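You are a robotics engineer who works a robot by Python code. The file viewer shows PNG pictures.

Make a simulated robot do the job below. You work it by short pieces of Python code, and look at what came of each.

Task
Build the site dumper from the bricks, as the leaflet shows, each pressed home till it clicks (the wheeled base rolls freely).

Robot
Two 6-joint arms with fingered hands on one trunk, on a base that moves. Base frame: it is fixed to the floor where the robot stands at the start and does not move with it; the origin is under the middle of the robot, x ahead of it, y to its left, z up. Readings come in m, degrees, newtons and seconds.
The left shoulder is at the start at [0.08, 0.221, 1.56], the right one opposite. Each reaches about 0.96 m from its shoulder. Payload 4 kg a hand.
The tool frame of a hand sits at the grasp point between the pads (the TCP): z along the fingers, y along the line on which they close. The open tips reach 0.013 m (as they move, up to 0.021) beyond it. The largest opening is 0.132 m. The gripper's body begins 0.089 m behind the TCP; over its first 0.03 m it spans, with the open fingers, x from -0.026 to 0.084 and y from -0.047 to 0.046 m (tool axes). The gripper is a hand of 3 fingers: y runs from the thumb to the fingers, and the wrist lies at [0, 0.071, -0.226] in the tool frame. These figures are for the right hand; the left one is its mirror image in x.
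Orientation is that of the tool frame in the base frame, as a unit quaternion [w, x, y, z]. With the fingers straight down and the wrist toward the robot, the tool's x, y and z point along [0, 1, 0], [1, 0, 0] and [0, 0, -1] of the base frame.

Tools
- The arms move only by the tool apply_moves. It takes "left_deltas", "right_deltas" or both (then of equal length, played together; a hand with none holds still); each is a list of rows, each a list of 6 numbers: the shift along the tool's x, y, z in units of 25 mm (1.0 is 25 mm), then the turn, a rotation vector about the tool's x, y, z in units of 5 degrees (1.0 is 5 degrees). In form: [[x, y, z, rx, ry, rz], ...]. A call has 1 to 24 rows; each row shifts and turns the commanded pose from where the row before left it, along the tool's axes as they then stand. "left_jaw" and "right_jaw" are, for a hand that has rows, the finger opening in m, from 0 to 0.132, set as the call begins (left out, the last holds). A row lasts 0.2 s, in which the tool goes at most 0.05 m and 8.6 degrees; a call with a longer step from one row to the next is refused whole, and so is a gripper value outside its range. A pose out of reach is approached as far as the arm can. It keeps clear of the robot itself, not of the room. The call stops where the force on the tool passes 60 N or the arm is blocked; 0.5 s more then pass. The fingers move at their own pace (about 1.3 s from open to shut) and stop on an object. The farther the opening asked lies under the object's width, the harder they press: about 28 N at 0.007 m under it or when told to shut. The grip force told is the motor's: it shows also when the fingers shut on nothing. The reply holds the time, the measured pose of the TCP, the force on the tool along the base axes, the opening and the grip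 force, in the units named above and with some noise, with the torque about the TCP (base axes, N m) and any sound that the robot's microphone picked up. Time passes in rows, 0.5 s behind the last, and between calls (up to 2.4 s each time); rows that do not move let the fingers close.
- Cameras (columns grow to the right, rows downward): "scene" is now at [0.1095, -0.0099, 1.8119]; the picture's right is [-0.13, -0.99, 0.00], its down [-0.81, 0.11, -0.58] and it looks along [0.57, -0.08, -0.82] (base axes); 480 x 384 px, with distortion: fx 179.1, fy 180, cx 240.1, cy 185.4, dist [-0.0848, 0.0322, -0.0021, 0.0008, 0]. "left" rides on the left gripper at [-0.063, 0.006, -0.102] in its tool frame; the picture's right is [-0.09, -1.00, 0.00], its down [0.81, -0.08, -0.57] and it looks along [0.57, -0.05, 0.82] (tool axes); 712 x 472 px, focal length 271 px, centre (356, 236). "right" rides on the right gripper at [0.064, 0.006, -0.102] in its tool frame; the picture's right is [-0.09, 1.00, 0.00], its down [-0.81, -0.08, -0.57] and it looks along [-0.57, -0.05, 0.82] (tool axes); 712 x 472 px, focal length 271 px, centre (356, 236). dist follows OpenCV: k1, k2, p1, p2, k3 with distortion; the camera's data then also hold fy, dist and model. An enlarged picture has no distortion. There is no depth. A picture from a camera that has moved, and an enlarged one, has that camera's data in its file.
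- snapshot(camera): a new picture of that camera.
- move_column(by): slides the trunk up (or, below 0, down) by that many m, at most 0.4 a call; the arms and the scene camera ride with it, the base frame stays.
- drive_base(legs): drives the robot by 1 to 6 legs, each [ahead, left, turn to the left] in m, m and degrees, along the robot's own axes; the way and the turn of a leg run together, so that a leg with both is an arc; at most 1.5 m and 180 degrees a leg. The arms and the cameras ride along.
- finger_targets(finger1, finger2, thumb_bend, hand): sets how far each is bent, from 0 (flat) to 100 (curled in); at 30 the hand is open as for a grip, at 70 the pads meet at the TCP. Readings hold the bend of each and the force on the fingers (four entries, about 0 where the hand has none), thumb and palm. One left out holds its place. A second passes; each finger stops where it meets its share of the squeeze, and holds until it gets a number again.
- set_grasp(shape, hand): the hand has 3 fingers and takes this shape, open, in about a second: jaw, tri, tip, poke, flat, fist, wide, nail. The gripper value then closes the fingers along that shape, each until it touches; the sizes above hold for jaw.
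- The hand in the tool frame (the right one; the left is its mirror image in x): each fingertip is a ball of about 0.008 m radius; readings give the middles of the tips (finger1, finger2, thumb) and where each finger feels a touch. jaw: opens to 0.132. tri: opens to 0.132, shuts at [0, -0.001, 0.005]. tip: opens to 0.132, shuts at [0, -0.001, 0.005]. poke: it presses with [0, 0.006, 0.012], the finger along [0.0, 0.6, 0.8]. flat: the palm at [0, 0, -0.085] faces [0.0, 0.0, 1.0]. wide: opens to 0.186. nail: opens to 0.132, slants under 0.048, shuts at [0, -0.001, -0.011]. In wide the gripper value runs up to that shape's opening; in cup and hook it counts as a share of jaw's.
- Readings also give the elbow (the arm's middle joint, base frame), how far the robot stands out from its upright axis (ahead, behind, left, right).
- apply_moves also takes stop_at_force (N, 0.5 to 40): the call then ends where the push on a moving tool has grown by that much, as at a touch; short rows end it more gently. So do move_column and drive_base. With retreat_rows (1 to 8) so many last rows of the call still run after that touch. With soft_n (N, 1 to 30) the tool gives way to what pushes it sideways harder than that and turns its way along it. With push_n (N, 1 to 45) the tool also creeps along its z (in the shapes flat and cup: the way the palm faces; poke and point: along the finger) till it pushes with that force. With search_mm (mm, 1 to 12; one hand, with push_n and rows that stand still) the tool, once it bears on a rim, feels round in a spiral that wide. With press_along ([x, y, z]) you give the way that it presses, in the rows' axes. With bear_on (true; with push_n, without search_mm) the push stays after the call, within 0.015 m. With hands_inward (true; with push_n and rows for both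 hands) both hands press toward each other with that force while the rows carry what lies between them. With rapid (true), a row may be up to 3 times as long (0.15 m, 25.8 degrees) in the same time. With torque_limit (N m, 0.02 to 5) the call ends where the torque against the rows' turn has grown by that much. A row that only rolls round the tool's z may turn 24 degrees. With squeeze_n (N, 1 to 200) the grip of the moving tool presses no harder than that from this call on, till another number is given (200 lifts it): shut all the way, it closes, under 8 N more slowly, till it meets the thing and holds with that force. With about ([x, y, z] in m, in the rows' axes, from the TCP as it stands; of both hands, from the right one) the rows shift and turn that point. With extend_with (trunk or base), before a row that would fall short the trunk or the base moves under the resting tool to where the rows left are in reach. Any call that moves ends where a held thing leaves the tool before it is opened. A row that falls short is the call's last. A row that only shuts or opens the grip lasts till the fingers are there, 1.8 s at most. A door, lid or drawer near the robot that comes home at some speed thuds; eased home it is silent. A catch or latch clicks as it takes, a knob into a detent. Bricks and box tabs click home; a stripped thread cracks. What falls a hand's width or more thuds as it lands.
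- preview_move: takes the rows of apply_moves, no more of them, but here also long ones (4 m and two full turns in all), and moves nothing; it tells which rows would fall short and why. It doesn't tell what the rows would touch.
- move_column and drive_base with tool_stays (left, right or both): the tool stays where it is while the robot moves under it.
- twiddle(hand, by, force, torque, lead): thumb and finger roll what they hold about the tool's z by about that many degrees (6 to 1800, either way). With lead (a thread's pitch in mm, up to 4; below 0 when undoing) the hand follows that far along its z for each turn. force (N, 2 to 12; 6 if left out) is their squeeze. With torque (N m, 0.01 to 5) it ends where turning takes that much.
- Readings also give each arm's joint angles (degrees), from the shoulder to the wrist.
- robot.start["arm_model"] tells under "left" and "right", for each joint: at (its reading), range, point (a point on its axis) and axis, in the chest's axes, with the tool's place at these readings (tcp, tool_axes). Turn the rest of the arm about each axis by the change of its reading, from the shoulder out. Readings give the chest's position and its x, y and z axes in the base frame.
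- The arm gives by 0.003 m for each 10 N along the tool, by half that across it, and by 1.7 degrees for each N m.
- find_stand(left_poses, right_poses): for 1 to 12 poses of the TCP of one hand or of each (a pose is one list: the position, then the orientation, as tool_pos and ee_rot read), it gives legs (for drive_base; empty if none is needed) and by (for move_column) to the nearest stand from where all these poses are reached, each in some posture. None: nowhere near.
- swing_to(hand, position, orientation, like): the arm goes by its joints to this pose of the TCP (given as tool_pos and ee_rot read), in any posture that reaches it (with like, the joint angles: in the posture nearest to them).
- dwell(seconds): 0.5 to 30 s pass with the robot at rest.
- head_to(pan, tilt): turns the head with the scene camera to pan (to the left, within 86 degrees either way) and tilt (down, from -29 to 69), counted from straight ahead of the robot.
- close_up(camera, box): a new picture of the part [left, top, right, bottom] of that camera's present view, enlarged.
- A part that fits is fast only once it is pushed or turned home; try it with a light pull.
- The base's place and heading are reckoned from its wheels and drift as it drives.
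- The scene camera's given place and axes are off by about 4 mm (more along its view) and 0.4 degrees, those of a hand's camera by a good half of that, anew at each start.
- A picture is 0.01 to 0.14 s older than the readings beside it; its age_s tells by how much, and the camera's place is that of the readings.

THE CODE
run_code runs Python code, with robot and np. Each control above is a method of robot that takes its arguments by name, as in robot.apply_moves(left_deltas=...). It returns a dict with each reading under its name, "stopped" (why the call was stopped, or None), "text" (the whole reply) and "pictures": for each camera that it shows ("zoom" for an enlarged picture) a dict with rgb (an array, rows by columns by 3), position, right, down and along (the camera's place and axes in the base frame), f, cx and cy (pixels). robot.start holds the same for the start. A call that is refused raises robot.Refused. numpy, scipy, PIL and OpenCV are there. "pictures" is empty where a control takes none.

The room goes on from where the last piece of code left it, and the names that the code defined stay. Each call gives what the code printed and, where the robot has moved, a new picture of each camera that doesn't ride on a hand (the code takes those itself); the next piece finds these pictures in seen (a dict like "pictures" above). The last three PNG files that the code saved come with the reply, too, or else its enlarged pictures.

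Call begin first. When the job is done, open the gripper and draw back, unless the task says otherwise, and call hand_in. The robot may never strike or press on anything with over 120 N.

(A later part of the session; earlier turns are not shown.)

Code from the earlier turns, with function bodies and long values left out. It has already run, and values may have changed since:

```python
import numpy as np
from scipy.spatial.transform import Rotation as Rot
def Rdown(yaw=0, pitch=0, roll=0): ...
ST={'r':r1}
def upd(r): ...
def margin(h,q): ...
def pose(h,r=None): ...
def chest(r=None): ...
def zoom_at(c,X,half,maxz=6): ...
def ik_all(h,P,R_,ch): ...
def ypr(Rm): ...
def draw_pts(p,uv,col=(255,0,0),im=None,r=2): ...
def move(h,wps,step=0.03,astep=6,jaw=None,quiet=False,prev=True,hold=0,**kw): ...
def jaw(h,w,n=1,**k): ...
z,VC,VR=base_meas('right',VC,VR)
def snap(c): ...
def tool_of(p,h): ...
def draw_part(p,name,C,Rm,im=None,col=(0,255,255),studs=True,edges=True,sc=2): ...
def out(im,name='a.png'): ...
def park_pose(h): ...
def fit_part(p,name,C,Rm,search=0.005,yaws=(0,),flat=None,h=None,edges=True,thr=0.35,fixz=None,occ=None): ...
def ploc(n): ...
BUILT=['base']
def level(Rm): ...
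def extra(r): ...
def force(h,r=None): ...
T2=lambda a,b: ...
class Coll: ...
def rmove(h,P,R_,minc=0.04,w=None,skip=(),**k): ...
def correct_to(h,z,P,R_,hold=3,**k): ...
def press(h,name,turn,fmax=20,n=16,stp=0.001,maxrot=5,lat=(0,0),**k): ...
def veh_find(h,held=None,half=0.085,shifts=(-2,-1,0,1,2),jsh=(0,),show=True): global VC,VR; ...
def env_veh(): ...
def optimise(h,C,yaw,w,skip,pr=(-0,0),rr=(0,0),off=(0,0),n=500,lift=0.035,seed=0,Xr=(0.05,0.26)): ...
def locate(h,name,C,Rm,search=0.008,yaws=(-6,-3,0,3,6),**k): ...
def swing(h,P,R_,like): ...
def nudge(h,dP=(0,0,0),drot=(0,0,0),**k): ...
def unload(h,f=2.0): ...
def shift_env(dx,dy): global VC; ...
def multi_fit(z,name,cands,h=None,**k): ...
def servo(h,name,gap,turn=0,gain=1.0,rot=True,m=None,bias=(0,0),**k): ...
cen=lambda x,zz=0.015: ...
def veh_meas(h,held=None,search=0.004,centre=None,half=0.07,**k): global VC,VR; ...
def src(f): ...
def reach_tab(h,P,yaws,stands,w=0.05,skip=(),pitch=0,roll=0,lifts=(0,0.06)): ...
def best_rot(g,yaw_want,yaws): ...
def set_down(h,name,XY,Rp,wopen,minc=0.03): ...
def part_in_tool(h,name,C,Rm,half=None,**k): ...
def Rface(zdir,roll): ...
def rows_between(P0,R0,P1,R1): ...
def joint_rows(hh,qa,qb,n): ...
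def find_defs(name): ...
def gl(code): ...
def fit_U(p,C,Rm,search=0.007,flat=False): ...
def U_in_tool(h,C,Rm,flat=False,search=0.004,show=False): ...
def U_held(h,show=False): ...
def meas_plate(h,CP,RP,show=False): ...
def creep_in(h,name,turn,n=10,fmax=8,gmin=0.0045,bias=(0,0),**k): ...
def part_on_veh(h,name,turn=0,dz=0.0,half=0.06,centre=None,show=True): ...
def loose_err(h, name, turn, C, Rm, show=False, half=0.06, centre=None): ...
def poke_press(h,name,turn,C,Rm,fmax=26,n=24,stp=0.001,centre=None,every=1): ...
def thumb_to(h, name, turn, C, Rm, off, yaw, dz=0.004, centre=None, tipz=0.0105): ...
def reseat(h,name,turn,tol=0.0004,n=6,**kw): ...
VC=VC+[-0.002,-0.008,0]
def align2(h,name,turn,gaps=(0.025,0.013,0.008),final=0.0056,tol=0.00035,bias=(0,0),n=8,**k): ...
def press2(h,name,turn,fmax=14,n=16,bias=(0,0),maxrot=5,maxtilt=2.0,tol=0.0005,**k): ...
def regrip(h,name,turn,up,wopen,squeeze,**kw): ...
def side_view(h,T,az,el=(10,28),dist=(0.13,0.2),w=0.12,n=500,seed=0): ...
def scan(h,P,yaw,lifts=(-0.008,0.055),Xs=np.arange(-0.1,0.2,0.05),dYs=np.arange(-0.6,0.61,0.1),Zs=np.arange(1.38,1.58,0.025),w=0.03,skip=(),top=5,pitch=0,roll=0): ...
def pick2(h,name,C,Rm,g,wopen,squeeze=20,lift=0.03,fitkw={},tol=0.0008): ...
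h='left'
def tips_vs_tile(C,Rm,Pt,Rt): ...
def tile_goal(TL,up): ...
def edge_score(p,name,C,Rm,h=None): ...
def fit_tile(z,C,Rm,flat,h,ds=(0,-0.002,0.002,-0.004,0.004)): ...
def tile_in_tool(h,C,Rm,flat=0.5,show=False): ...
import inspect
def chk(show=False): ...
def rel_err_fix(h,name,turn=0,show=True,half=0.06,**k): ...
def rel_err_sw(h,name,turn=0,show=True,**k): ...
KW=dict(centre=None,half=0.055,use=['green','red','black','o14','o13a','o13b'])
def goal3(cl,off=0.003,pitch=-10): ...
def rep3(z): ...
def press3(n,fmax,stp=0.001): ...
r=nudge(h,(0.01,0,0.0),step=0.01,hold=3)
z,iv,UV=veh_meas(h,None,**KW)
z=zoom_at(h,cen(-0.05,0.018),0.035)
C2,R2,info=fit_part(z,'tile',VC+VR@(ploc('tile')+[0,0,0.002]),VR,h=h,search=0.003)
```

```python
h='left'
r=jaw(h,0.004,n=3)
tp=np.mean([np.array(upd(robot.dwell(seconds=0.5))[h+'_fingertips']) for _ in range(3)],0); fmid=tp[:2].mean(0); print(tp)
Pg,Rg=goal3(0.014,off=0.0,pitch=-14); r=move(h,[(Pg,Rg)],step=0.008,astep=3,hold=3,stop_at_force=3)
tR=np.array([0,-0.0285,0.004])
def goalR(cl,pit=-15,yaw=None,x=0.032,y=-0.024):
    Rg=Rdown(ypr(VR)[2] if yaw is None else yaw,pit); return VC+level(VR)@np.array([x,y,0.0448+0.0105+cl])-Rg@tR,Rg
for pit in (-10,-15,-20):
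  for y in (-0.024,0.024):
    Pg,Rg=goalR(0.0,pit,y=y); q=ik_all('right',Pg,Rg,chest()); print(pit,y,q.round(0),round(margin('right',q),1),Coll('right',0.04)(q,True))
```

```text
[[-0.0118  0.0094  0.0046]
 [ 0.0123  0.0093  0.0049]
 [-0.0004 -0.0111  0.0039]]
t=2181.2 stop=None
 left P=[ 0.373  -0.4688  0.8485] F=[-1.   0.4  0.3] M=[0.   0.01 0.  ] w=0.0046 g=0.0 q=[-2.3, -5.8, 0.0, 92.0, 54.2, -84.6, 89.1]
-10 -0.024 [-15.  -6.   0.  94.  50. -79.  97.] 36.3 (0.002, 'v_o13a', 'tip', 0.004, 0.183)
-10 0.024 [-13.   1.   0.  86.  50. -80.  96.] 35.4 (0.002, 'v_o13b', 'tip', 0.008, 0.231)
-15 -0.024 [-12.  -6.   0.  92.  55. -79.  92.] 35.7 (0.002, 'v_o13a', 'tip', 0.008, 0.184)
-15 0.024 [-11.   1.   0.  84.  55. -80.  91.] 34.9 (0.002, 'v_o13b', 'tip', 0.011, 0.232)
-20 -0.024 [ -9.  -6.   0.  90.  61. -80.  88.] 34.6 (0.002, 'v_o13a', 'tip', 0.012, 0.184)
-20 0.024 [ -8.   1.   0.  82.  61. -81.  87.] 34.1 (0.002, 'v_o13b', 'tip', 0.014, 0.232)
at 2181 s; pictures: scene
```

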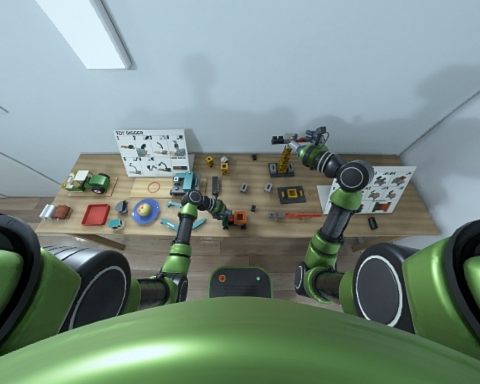

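```python
Pg,Rg=goalR(0.0,-20,y=0.024)
r=jaw('right',0.04,n=2,squeeze_n=200)
r=rmove('right',Pg+[0,-0.04,0.06],Rg,minc=0.035,w=0.04,hold=2)
tpR=np.mean([np.array(upd(robot.dwell(seconds=0.5))['right_fingertips']) for _ in range(2)],0); print(tpR); tR=tpR[2]
print(pose('left')[0],chest()[0])
z,iv,UV=veh_meas('right',None,half=0.08); print(iv,VC,ypr(VR))
out(draw_pts(z,(UV+0.5)*2-0.5,(255,0,0),draw_part(z,'o13b',VC+VR@ploc('o13b'),VR,studs=False),3))
```

```text
route 2 min clearance 0.035 []
t=2189.5 stop=None
 right P=[ 0.4001 -0.6169  0.9077] F=[ 0.8 -1.2 -0.2] M=[-0.01 -0.05  0.01] w=0.0389 g=0.0 q=[-1.9, -1.3, 0.0, 94.8, 59.9, -91.3, 93.0]
[[ 0.012   0.0278  0.0057]
 [-0.0118  0.0275  0.0046]
 [ 0.0001 -0.0284  0.0035]]
[ 0.3731 -0.4686  0.8486] [-0.0476 -0.5464  1.4883]
{'n': 15, 'e': 0.162, 'tilt': [-0.05, -0.01]} [ 0.3742 -0.516   0.7961] [ -0.05  -0.01 -88.79]
at 2190 s; pictures: scene, a.png
```

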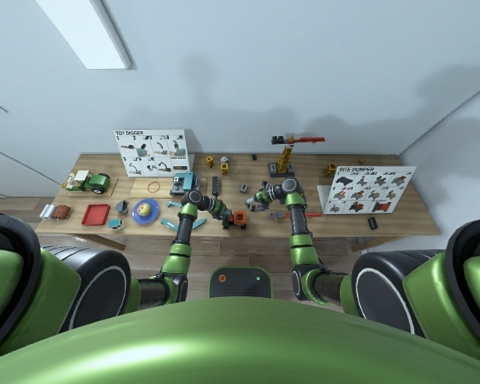

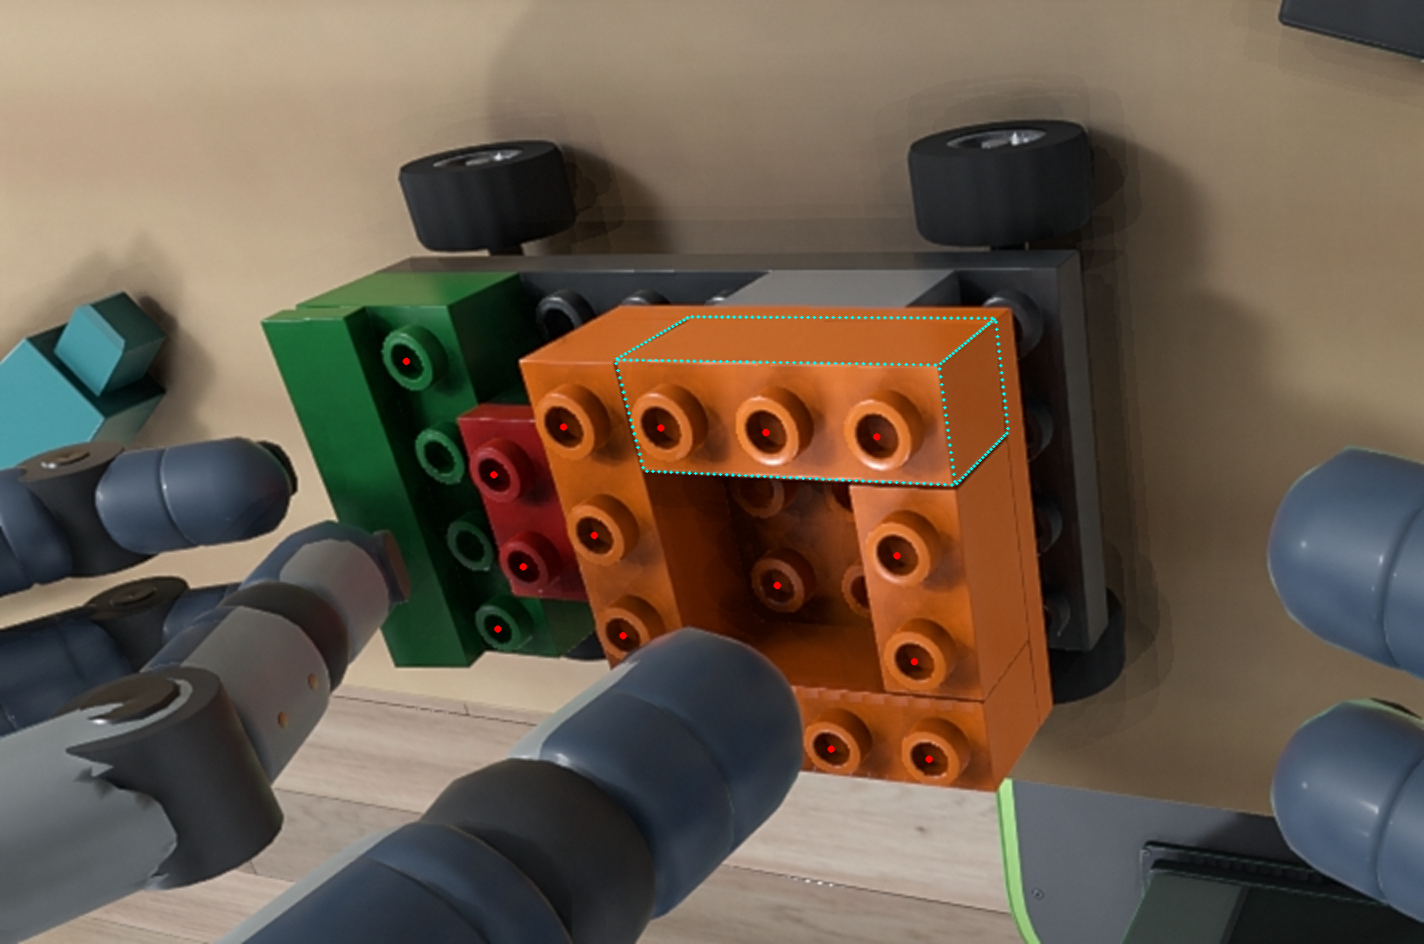

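```python
hR='right'
def repR(z):
    Pt,Rt=tool_of(z,hR); X=(Pt+Rt@tR-VC)@VR; print('   R thumb in vehicle',(X*1000).round(1).tolist(),'veh',VC,ypr(VR))
Pg,Rg=goalR(0.014,-20,x=0.0385,y=0.024); r=move(hR,[(Pg+[0,0,0.01],Rg),(Pg,Rg)],step=0.01,hold=3,stop_at_force=3); 
for cl in (0.006,0.002):
    z,iv,UV=veh_meas(hR,None,half=0.07); repR(z)
    Pg,Rg=goalR(cl,-20,x=0.0385,y=0.024); r=correct_to(hR,z,Pg,Rg,step=0.004,stop_at_force=3); print(r['stopped'],force(hR).round(1))
for i in range(10):
    r=nudge(hR,(0,0,-0.001),hold=2); F=force(hR); print(i,F.round(1),extra(r),r['right_finger forces'],r.get('right_touch'))
    if F[2]>1.5: z,iv,UV=veh_meas(hR,None,half=0.07); repR(z)
    if F[2]>5: break
out(draw_pts(z,(UV+0.5)*2-0.5,(255,0,0),draw_part(z,'o13b',VC+VR@ploc('o13b'),VR,studs=False),3))
```

```text
t=2193.7 stop=None
 right P=[ 0.3989 -0.5824  0.8586] F=[-0.6  0.2  0.2] M=[-0.02  0.02  0.01] w=0.0389 g=0.0 q=[-7.5, 0.1, 0.0, 85.1, 60.2, -82.8, 88.4]
   R thumb in vehicle [36.7, 23.2, 68.6] veh [ 0.3747 -0.5162  0.7959] [ -0.12   0.01 -88.77]
None [0. 0. 0.]
   R thumb in vehicle [37.7, 24.0, 61.5] veh [ 0.3731 -0.5168  0.7963] [ -0.16   0.07 -88.8 ]
None [ 0.2 -0.1  0.1]
0 [-0.4  0.  -0.8]  [0.0, 0.1, 0.0, 0.0, 0.0, 0.0] None
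1 [ 0.3  0.5 -0.5]  [0.0, 0.0, 0.1, 0.0, 0.0, 0.1] None
2 [ 0.6 -0.1 -0.2]  [0.0, 0.0, 0.0, 0.0, 0.0, 0.1] None
3 [-0.3 -0.7 -1.2]  [0.0, 0.0, 0.0, 0.0, 0.0, 0.1] None
4 [-0.   0.5  0.4]  [0.0, 0.0, 0.0, 0.0, 0.7, 0.0] [None, None, [0.0, -0.0258, 0.0115]]
5 [-0.4 -0.6  1.7]  [0.0, 0.0, 0.1, 0.0, 1.3, 0.0] [None, None, [-0.0008, -0.0267, 0.0119]]
   R thumb in vehicle [38.9, 23.7, 52.5] veh [ 0.3726 -0.5169  0.7965] [ -0.15   0.17 -88.94]
6 [0.2 0.1 2.6]  [0.0, 0.0, 0.0, 0.1, 2.0, 0.1] [None, None, [0.0002, -0.0266, 0.0109]]
   R thumb in vehicle [39.7, 23.7, 52.7] veh [ 0.3727 -0.5161  0.7965] [ -0.12   0.14 -88.91]
7 [0.4 0.1 4.2]  [0.0, 0.1, 0.0, 0.1, 3.8, 0.0] [None, None, [0.0003, -0.0279, 0.0109]]
   R thumb in vehicle [38.9, 23.7, 52.5] veh [ 0.3737 -0.5151  0.7954] [ -0.19   0.07 -89.09]
8 [-0.7 -0.4  5.4]  [0.0, 0.0, 0.1, 0.0, 5.8, 0.0] [None, None, [-0.0005, -0.0267, 0.0097]]
   R thumb in vehicle [40.0, 23.7, 51.6] veh [ 0.3729 -0.5145  0.7962] [ -0.12   0.02 -89.01]
at 2204 s; pictures: scene, a.png
```

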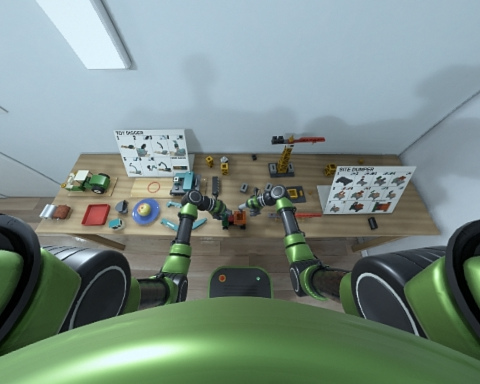

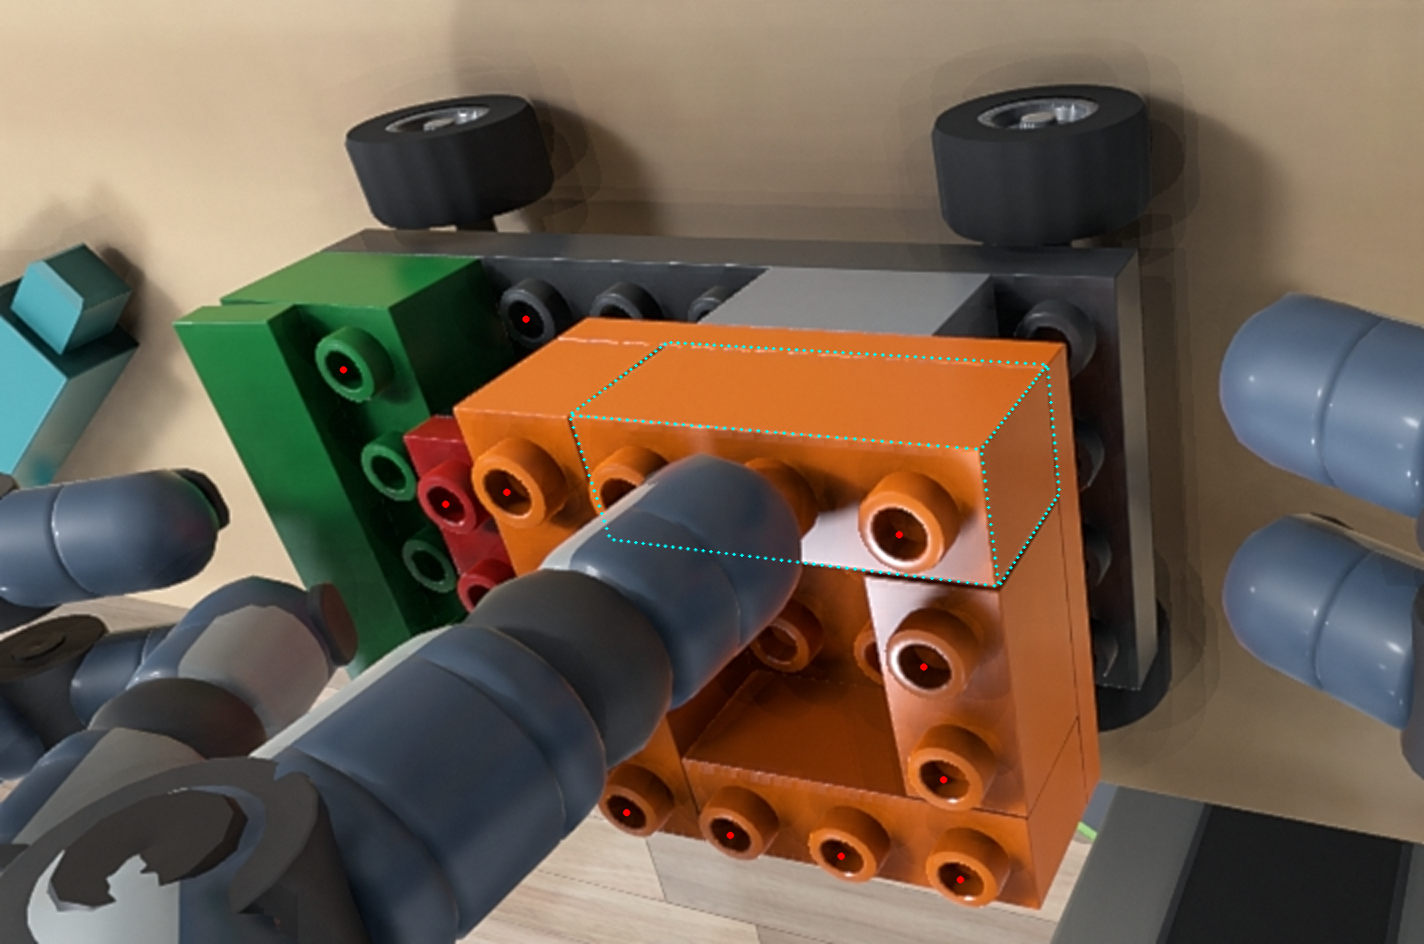

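```python
h='left'
KW=dict(centre=cen(-0.035,0.02),half=0.05,use=['green','red','black','o14'])
for cl in (0.007,0.004,0.004):
    z,iv,UV=veh_meas(h,None,**KW); rep3(z); print(iv)
    Pg,Rg=goal3(cl,off=-0.0015,pitch=-14); r=correct_to(h,z,Pg,Rg,step=0.004,stop_at_force=3); print(r['stopped'],force(h).round(1),force(hR).round(1),extra(r))
def press3(n,fmax,stp=0.001):
    for i in range(n):
        r=nudge(h,(0,0,-stp),hold=2); F=force(h); print(i,F.round(1),'R',force(hR).round(1),extra(r),r[h+'_finger forces'],r[h+'_grip_width'],r.get(h+'_touch'))
        z,iv,UV=veh_meas(h,None,**KW); X=rep3(z)
        if F[2]>fmax or 'click' in r['text'] or abs(ypr(VR)[0])>1.5 or abs(ypr(VR)[1]-0.5)>2.5 or iv['n']<4 or abs(X[:2,0].mean()+0.0565)>0.003: break
    out(draw_pts(z,(UV+0.5)*2-0.5,(255,0,0),draw_part(z,'tile',VC+VR@ploc('tile'),VR,studs=False),3))
    return 'click' in r['text']
ok=press3(10,6.5); print(ok)
zr=zoom_at(hR,cen(-0.05,0.02),0.04); out(zr['rgb'],'b.png')
```

```text
tips in vehicle [[-55.5, 12.8, 42.9], [-55.3, -11.3, 42.7], [-35.9, 1.4, 48.9]] veh [ 0.3735 -0.5146  0.7968] [  0.05   0.99 -89.08]
{'n': 6, 'e': 0.093, 'tilt': [0.05, 0.99]}
None [-0.8 -0.6 -0.7] [ 0.1 -0.   7.2] 
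   tips in vehicle [[-59.8, 13.4, 37.6], [-59.6, -10.7, 37.4], [-40.1, 2.0, 43.5]] veh [ 0.3745 -0.5161  0.7975] [  0.14   0.57 -89.19]
{'n': 8, 'e': 0.093, 'tilt': [0.14, 0.57]}
None [0.4 0.5 0.6] [-0.2  0.4  8.3] 
   tips in vehicle [[-57.3, 11.7, 33.2], [-57.2, -12.4, 33.0], [-37.7, 0.2, 39.0]] veh [ 0.374  -0.516   0.7966] [  0.23   0.06 -88.9 ]
{'n': 7, 'e': 0.073, 'tilt': [0.23, 0.06]}
None [0.7 0.4 0.6] [-0.3  0.4  6.4] 
0 [-0.1  0.4  0.1] R [-0.2 -0.2  7.2]  [0.0, 0.1, 0.0, 0.0, 0.0, 0.1] 0.0046 None
   tips in vehicle [[-57.2, 11.8, 32.9], [-57.2, -12.3, 32.7], [-37.6, 0.4, 38.7]] veh [ 0.3739 -0.5158  0.7966] [  0.25   0.06 -88.89]
1 [-0.8 -0.3 -0.3] R [0.1 0.3 6.6]  [0.1, 0.0, 0.0, 0.0, 0.0, 0.0] 0.0046 None
   tips in vehicle [[-57.3, 11.7, 32.8], [-57.2, -12.4, 32.6], [-37.7, 0.2, 38.6]] veh [ 0.374  -0.5158  0.7965] [  0.2    0.11 -88.94]
2 [-0.7  0.2  0.1] R [ 0.3 -0.   6.9]  [0.0, 0.0, 0.0, 0.0, 0.0, 0.0] 0.0046 None
   tips in vehicle [[-56.4, 12.3, 31.3], [-56.3, -11.8, 31.1], [-36.7, 0.9, 37.1]] veh [ 0.375  -0.5158  0.7971] [  0.26   0.45 -89.06]
3 [-1.   0.1 -0.1] R [-0.3  0.4  6.1]  [0.1, 0.0, 0.0, 0.0, 0.0, 0.0] 0.0046 None
   tips in vehicle [[-56.4, 12.0, 30.7], [-56.3, -12.1, 30.6], [-36.8, 0.5, 36.6]] veh [ 0.3739 -0.5156  0.7972] [  0.4    0.28 -88.83]
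4 [-0.5 -0.2  0.4] R [-0.5 -0.6  5.3]  [0.4, 0.6, 0.0, 0.0, 0.0, 0.0] 0.0051 [[-0.0124, 0.01, 0.0132], [0.0106, 0.0093, 0.0132], None]
   tips in vehicle [[-56.6, 11.5, 29.5], [-56.5, -12.6, 29.4], [-36.9, 0.1, 35.4]] veh [ 0.3744 -0.5166  0.7972] [  0.29   0.32 -88.9 ]
5 [ 0.6 -0.2  4.1] R [-0.  -0.6  8. ]  [1.5, 1.9, 0.0, 0.0, 0.1, 0.0] 0.0045 [[-0.0115, 0.0088, 0.0143], [0.0115, 0.0087, 0.0141], None]
   tips in vehicle [[-56.8, 11.5, 29.6], [-56.7, -12.6, 29.3], [-37.2, 0.1, 35.4]] veh [ 0.3743 -0.5167  0.7972] [  0.18   0.28 -88.95]
6 [ 0.4 -1.   5. ] R [-0.1  1.1  5.5]  [1.9, 2.0, 0.1, 0.0, 0.1, 0.0] 0.0054 [[-0.0114, 0.0097, 0.0126], [0.0126, 0.0092, 0.0133], None]
   tips in vehicle [[-56.2, 11.8, 29.2], [-56.1, -12.3, 29.0], [-36.6, 0.4, 35.0]] veh [ 0.3739 -0.5157  0.7975] [  0.25   0.35 -89.05]
7 [-1.4 -0.7  6.6] R [0.7 0.6 6.4]  [3.3, 3.4, 0.0, 0.0, 0.1, 0.0] 0.0049 [[-0.0111, 0.009, 0.0144], [0.0124, 0.0092, 0.0138], None]
   tips in vehicle [[-56.3, 11.9, 29.4], [-56.2, -12.2, 29.2], [-36.6, 0.5, 35.2]] veh [ 0.374  -0.5161  0.7975] [  0.35   0.21 -88.91]
False
at 2214 s; pictures: scene, a.png, b.png
```

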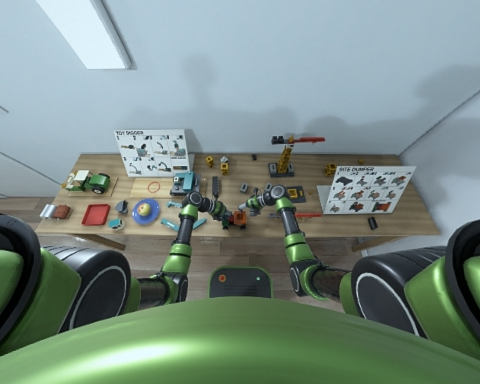

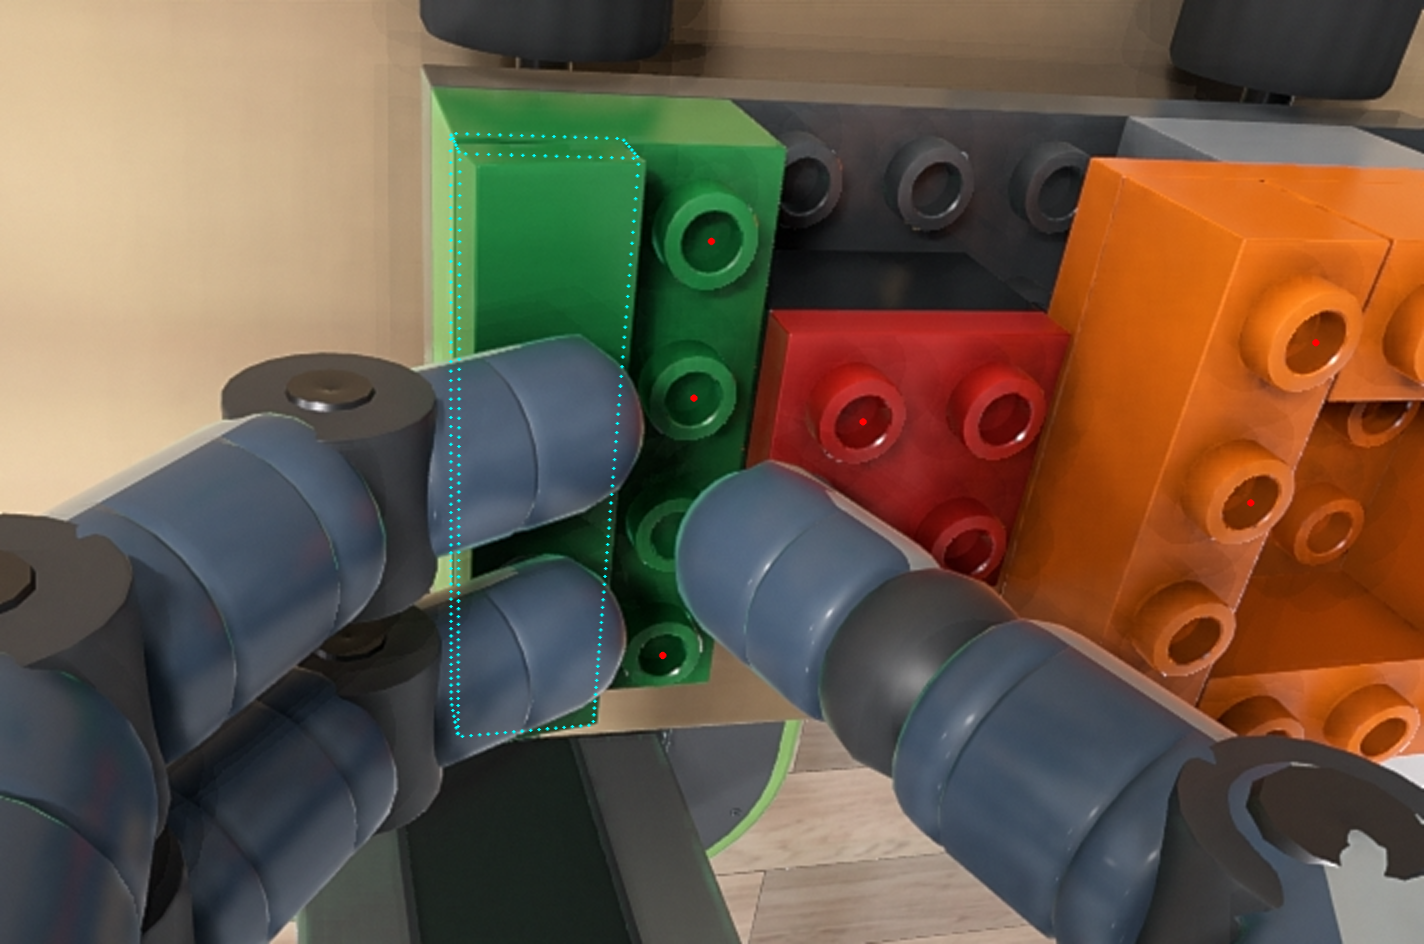

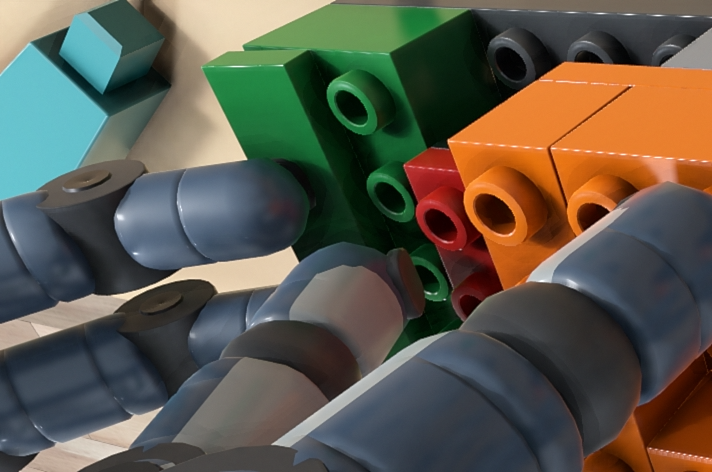

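```python
r=nudge(h,(0,0,0.006),step=0.002,hold=2); print(force(h).round(1))
for cl in (0.0025,0.0025):
    z,iv,UV=veh_meas(h,None,**KW); rep3(z)
    Pg,Rg=goal3(cl,off=-0.0045,pitch=-14); r=correct_to(h,z,Pg,Rg,step=0.003,stop_at_force=3); print(r['stopped'],force(h).round(1),force(hR).round(1),extra(r))
def press3(n,fmax,stp=0.001,x0=-0.06):
    for i in range(n):
        r=nudge(h,(0,0,-stp),hold=2); F=force(h); print(i,F.round(1),'R',force(hR).round(1),extra(r),r[h+'_finger forces'],r[h+'_grip_width'],r.get(h+'_touch'))
        z,iv,UV=veh_meas(h,None,**KW); X=rep3(z)
        if F[2]>fmax or 'click' in r['text'] or abs(ypr(VR)[0])>1.5 or abs(ypr(VR)[1]-0.5)>2.5 or iv['n']<4 or abs(X[:2,0].mean()-x0)>0.003: break
    out(draw_pts(z,(UV+0.5)*2-0.5,(255,0,0),draw_part(z,'tile',VC+VR@ploc('tile'),VR,studs=False),3))
    zr=zoom_at(hR,cen(-0.05,0.02),0.04); out(zr['rgb'],'b.png')
    return 'click' in r['text']
ok=press3(10,8); print(ok)
```

```text
[-0.6 -0.5 -0.4]
   tips in vehicle [[-57.6, 12.6, 32.8], [-57.6, -11.5, 32.6], [-38.0, 1.2, 38.5]] veh [ 0.3747 -0.5172  0.7965] [  0.28   0.09 -88.84]
None [-0.1 -0.3  0.1] [-0.8 -0.9  6. ] 
   tips in vehicle [[-61.2, 11.6, 33.7], [-61.0, -12.5, 33.6], [-41.4, 0.3, 39.2]] veh [ 0.3738 -0.5163  0.7981] [  0.51  -0.13 -88.74]
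None [0.  0.1 0.3] [0.1 0.1 6.3] 
0 [-0.4 -0.3 -0.1] R [-1.   0.3  7.3]  [0.0, 0.0, 0.0, 0.0, 0.0, 0.0] 0.005 None
   tips in vehicle [[-60.6, 12.7, 31.2], [-60.2, -11.4, 31.1], [-40.8, 1.5, 37.1]] veh [ 0.3751 -0.5173  0.7979] [  0.25   0.42 -89.03]
1 [0.  0.3 1. ] R [0.3 0.5 6.6]  [0.5, 0.2, 0.0, 0.0, 0.0, 0.1] 0.005 [[-0.0129, 0.0087, 0.0144], None, None]
   tips in vehicle [[-58.6, 12.4, 30.2], [-58.2, -11.7, 30.1], [-38.8, 1.1, 36.1]] veh [ 0.3746 -0.5156  0.7965] [  0.34   0.38 -88.93]
2 [-1.6  0.1  2.9] R [-0.2  0.4  6.2]  [1.3, 1.2, 0.0, 0.0, 0.1, 0.1] 0.005 [[-0.0131, 0.0093, 0.0137], [0.0102, 0.0097, 0.0132], None]
   tips in vehicle [[-59.0, 12.9, 29.6], [-58.6, -11.2, 29.5], [-39.2, 1.7, 35.5]] veh [ 0.3755 -0.5159  0.7975] [  0.3    0.44 -88.95]
3 [-0.9 -0.1  3.1] R [-0.1 -1.1  4.9]  [1.6, 2.1, 0.1, 0.0, 0.0, 0.1] 0.0046 [[-0.0124, 0.0086, 0.0132], [0.0112, 0.0091, 0.0123], None]
   tips in vehicle [[-59.5, 12.9, 29.3], [-59.2, -11.2, 29.2], [-39.7, 1.7, 35.2]] veh [ 0.3754 -0.5164  0.7975] [  0.34   0.4  -88.93]
4 [-0.9 -0.6  6.9] R [-0.3 -0.3  7.4]  [4.0, 3.1, 0.0, 0.1, 0.1, 0.0] 0.005 [[-0.0122, 0.0095, 0.0139], [0.0113, 0.0091, 0.0134], None]
   tips in vehicle [[-58.9, 13.0, 29.5], [-58.6, -11.1, 29.5], [-39.2, 1.8, 35.4]] veh [ 0.3756 -0.516   0.7975] [  0.43   0.32 -88.82]
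5 [-2.1  0.2  9. ] R [-0.1  1.1  6.4]  [6.6, 2.4, 0.0, 0.0, 0.1, 0.0] 0.0053 [[-0.0119, 0.0095, 0.0139], [0.0107, 0.0094, 0.0144], None]
   tips in vehicle [[-58.7, 13.0, 29.6], [-58.3, -11.1, 29.5], [-38.9, 1.8, 35.5]] veh [ 0.3754 -0.5158  0.7975] [  0.3    0.38 -88.97]
False
at 2225 s; pictures: scene, a.png, b.png
```

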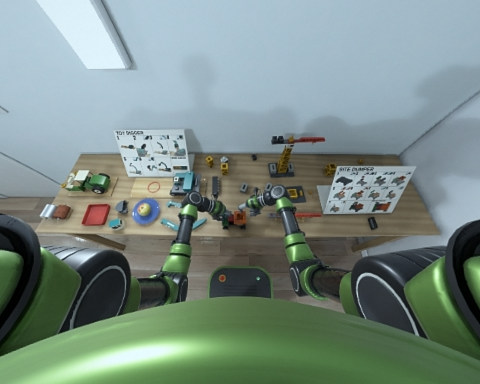

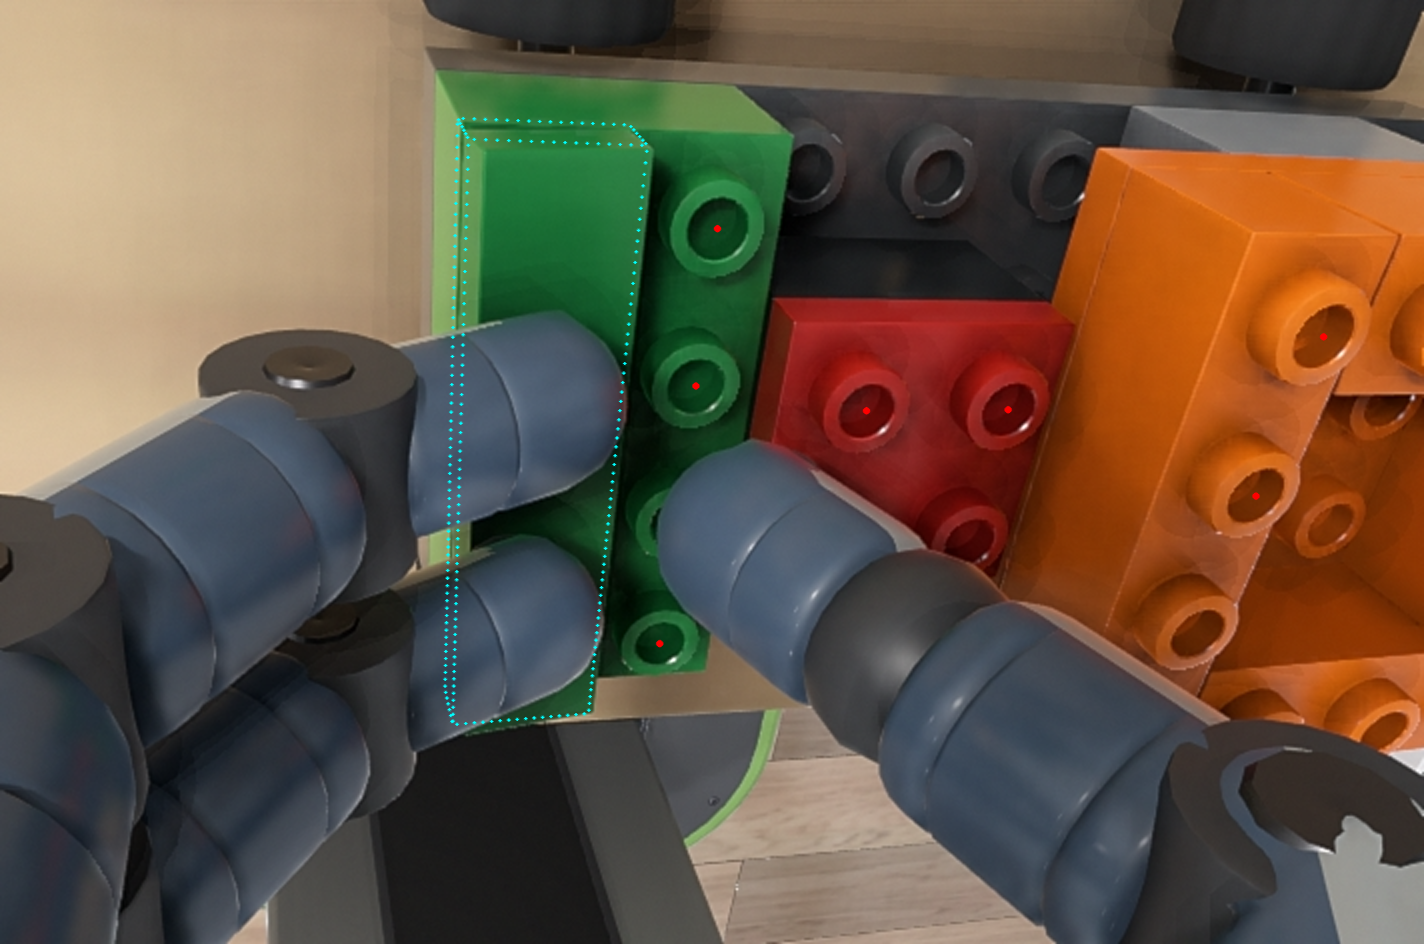

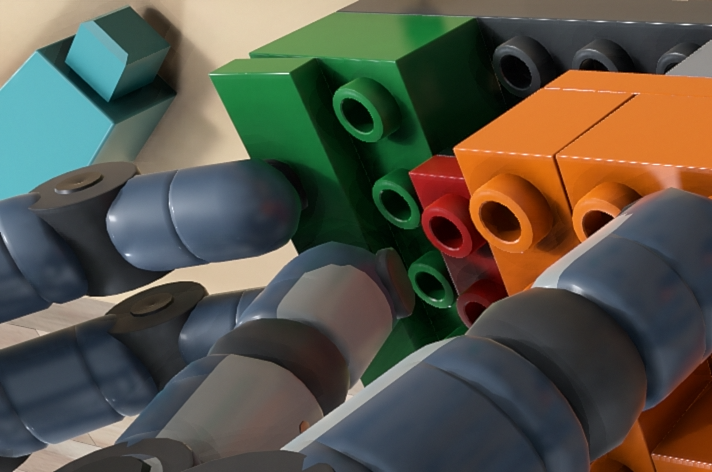

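```python
ok=press3(10,18,x0=-0.059); print(ok)
```

```text
0 [-1.4  0.6 10.8] R [0.7 0.2 6.9] heard: click [4.1, 6.4, 0.0, 0.0, 0.1, 0.0] 0.0043 [[-0.0118, 0.0085, 0.0155], [0.0109, 0.0087, 0.015], None]
   tips in vehicle [[-59.2, 13.1, 28.9], [-58.9, -11.0, 28.8], [-39.5, 1.8, 34.8]] veh [ 0.3743 -0.5152  0.7979] [  0.31   0.54 -89.02]
True
at 2226 s; pictures: scene, a.png, b.png
```

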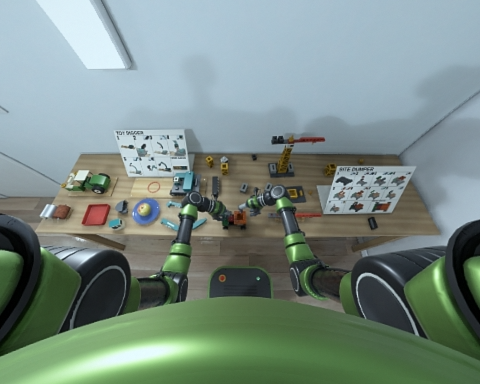

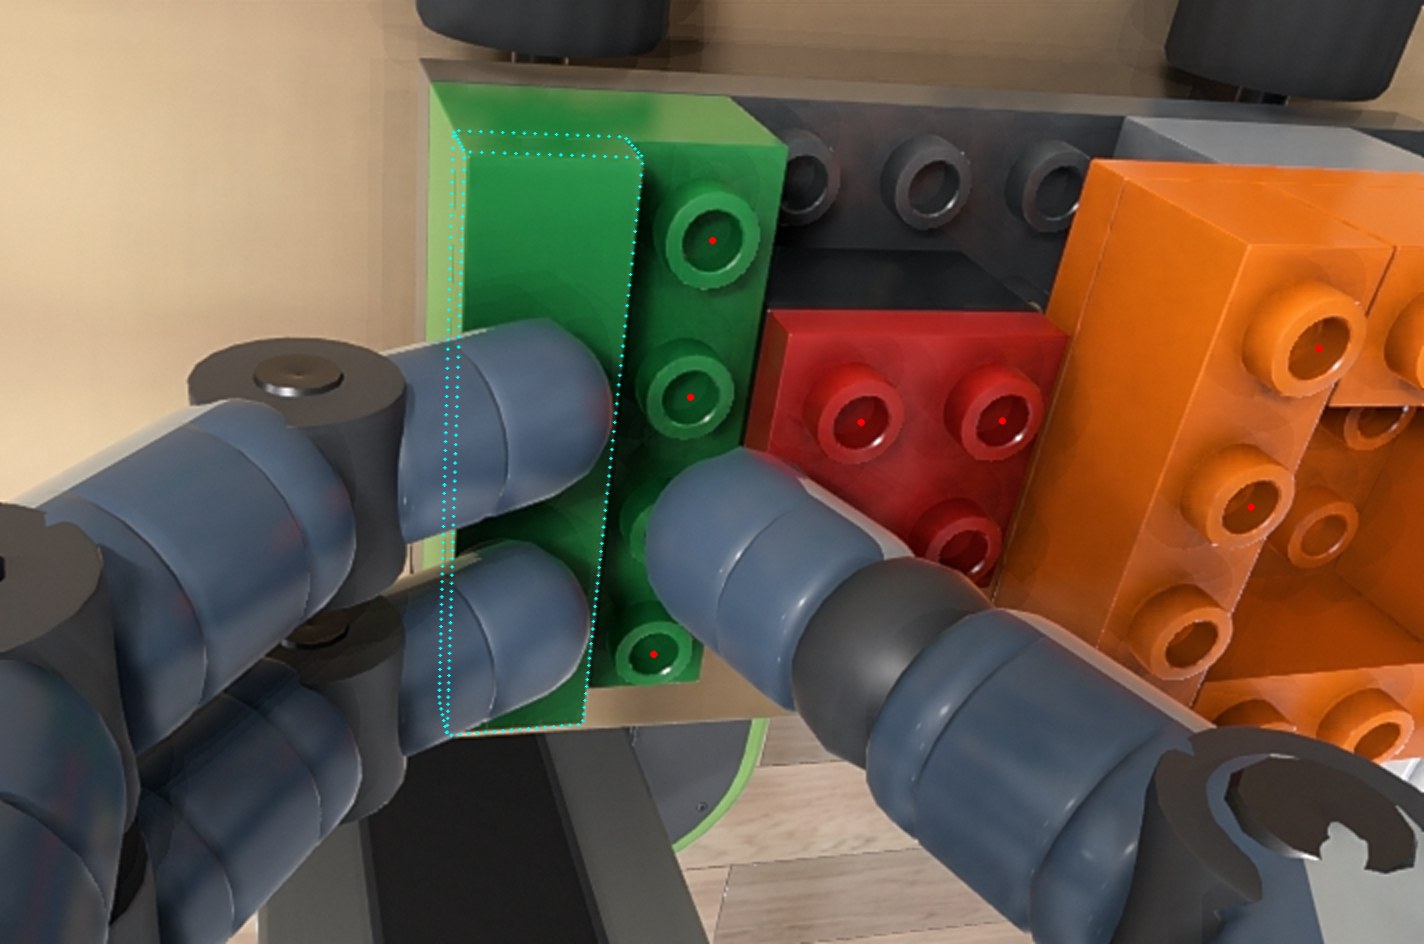

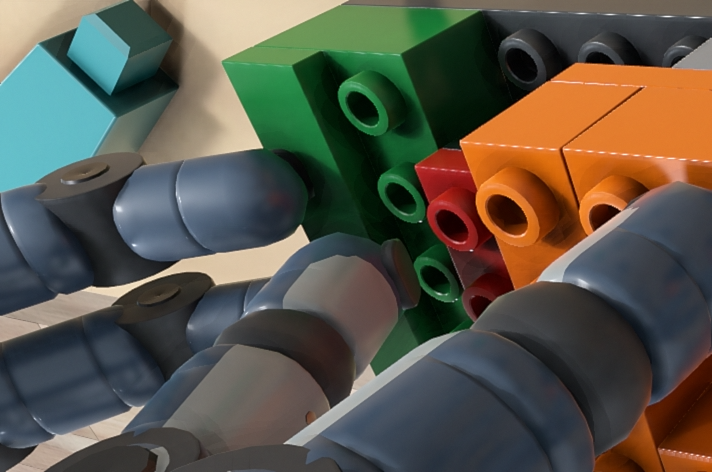

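```python
BUILT.append('tile')
r=nudge('left',(0,0,0.006),step=0.0015,hold=1); print(force('left').round(1),force(hR).round(1),extra(r))
r=nudge('left',(0,0.005,0.02),step=0.006,hold=0)
r=nudge('left',(0,0.04,0.05),step=0.015,hold=1)
r=nudge(hR,(0,0,0.005),step=0.001,hold=1); print(force(hR).round(1),extra(r))
r=nudge(hR,(0,0,0.02),step=0.006,hold=0)
r=nudge(hR,(0,-0.01,0.04),step=0.015,hold=3)
z=veh_find(hR,None,shifts=(-0.4,0,0.4))
for shp in ('tip','tri','jaw'):
    r=upd(robot.set_grasp(shape=shp,hand='right'))
    for w in (0.04,0.016,0.004):
        r=jaw(hR,w,n=2); print(shp,w,r['right_grip_width'],r['right_fingertips'])
    if shp!='jaw':
        r=jaw(hR,0.016,n=2); zz=snap('right'); out(zz['rgb'],'b.png' if shp=='tip' else 'c.png')
```

```text
[-0.5  0.5  0.1] [-0.6 -0.5  5.2] 
[ 0.2 -0.5  0.6] 
hypotheses [(0, 0, 18), (0.4, 0, 18), (-0.4, 0, 4)]
vehicle [ 0.3737 -0.5171  0.7963] [ -0.21   0.13 -89.04] {'n': 18, 'e': 0.117}
tip 0.04 0.039 [[0.0114, 0.0262, 0.0057], [-0.0116, 0.0282, 0.0048], [-0.0001, -0.0297, 0.0043]]
tip 0.016 0.0135 [[0.0122, 0.0139, 0.0048], [-0.0122, 0.0144, 0.0055], [0.0004, -0.014, 0.0028]]
tip 0.004 0.0042 [[0.0117, 0.0102, 0.0061], [-0.0118, 0.0099, 0.0052], [0.0004, -0.0111, 0.0046]]
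tri 0.04 0.0396 [[0.0118, 0.0282, 0.0048], [-0.0131, 0.0282, 0.0049], [0.0002, -0.0294, 0.0038]]
tri 0.016 0.0149 [[0.0122, 0.0132, 0.0046], [-0.0122, 0.0157, 0.0053], [0.0, -0.0174, 0.0041]]
tri 0.004 0.0046 [[0.0118, 0.0089, 0.0046], [-0.0113, 0.0094, 0.0046], [0.0003, -0.011, 0.004]]
jaw 0.04 0.0404 [[0.0117, 0.0283, 0.0058], [-0.0125, 0.0276, 0.0051], [0.0002, -0.0282, 0.0047]]
jaw 0.016 0.0151 [[0.012, 0.0161, 0.0066], [-0.0112, 0.0149, 0.0051], [-0.0005, -0.0171, 0.0042]]
jaw 0.004 0.0044 [[0.012, 0.0099, 0.0045], [-0.0122, 0.0107, 0.0057], [0.0003, -0.01, 0.0039]]
at 2254 s; pictures: scene, a.png, b.png, c.png
```

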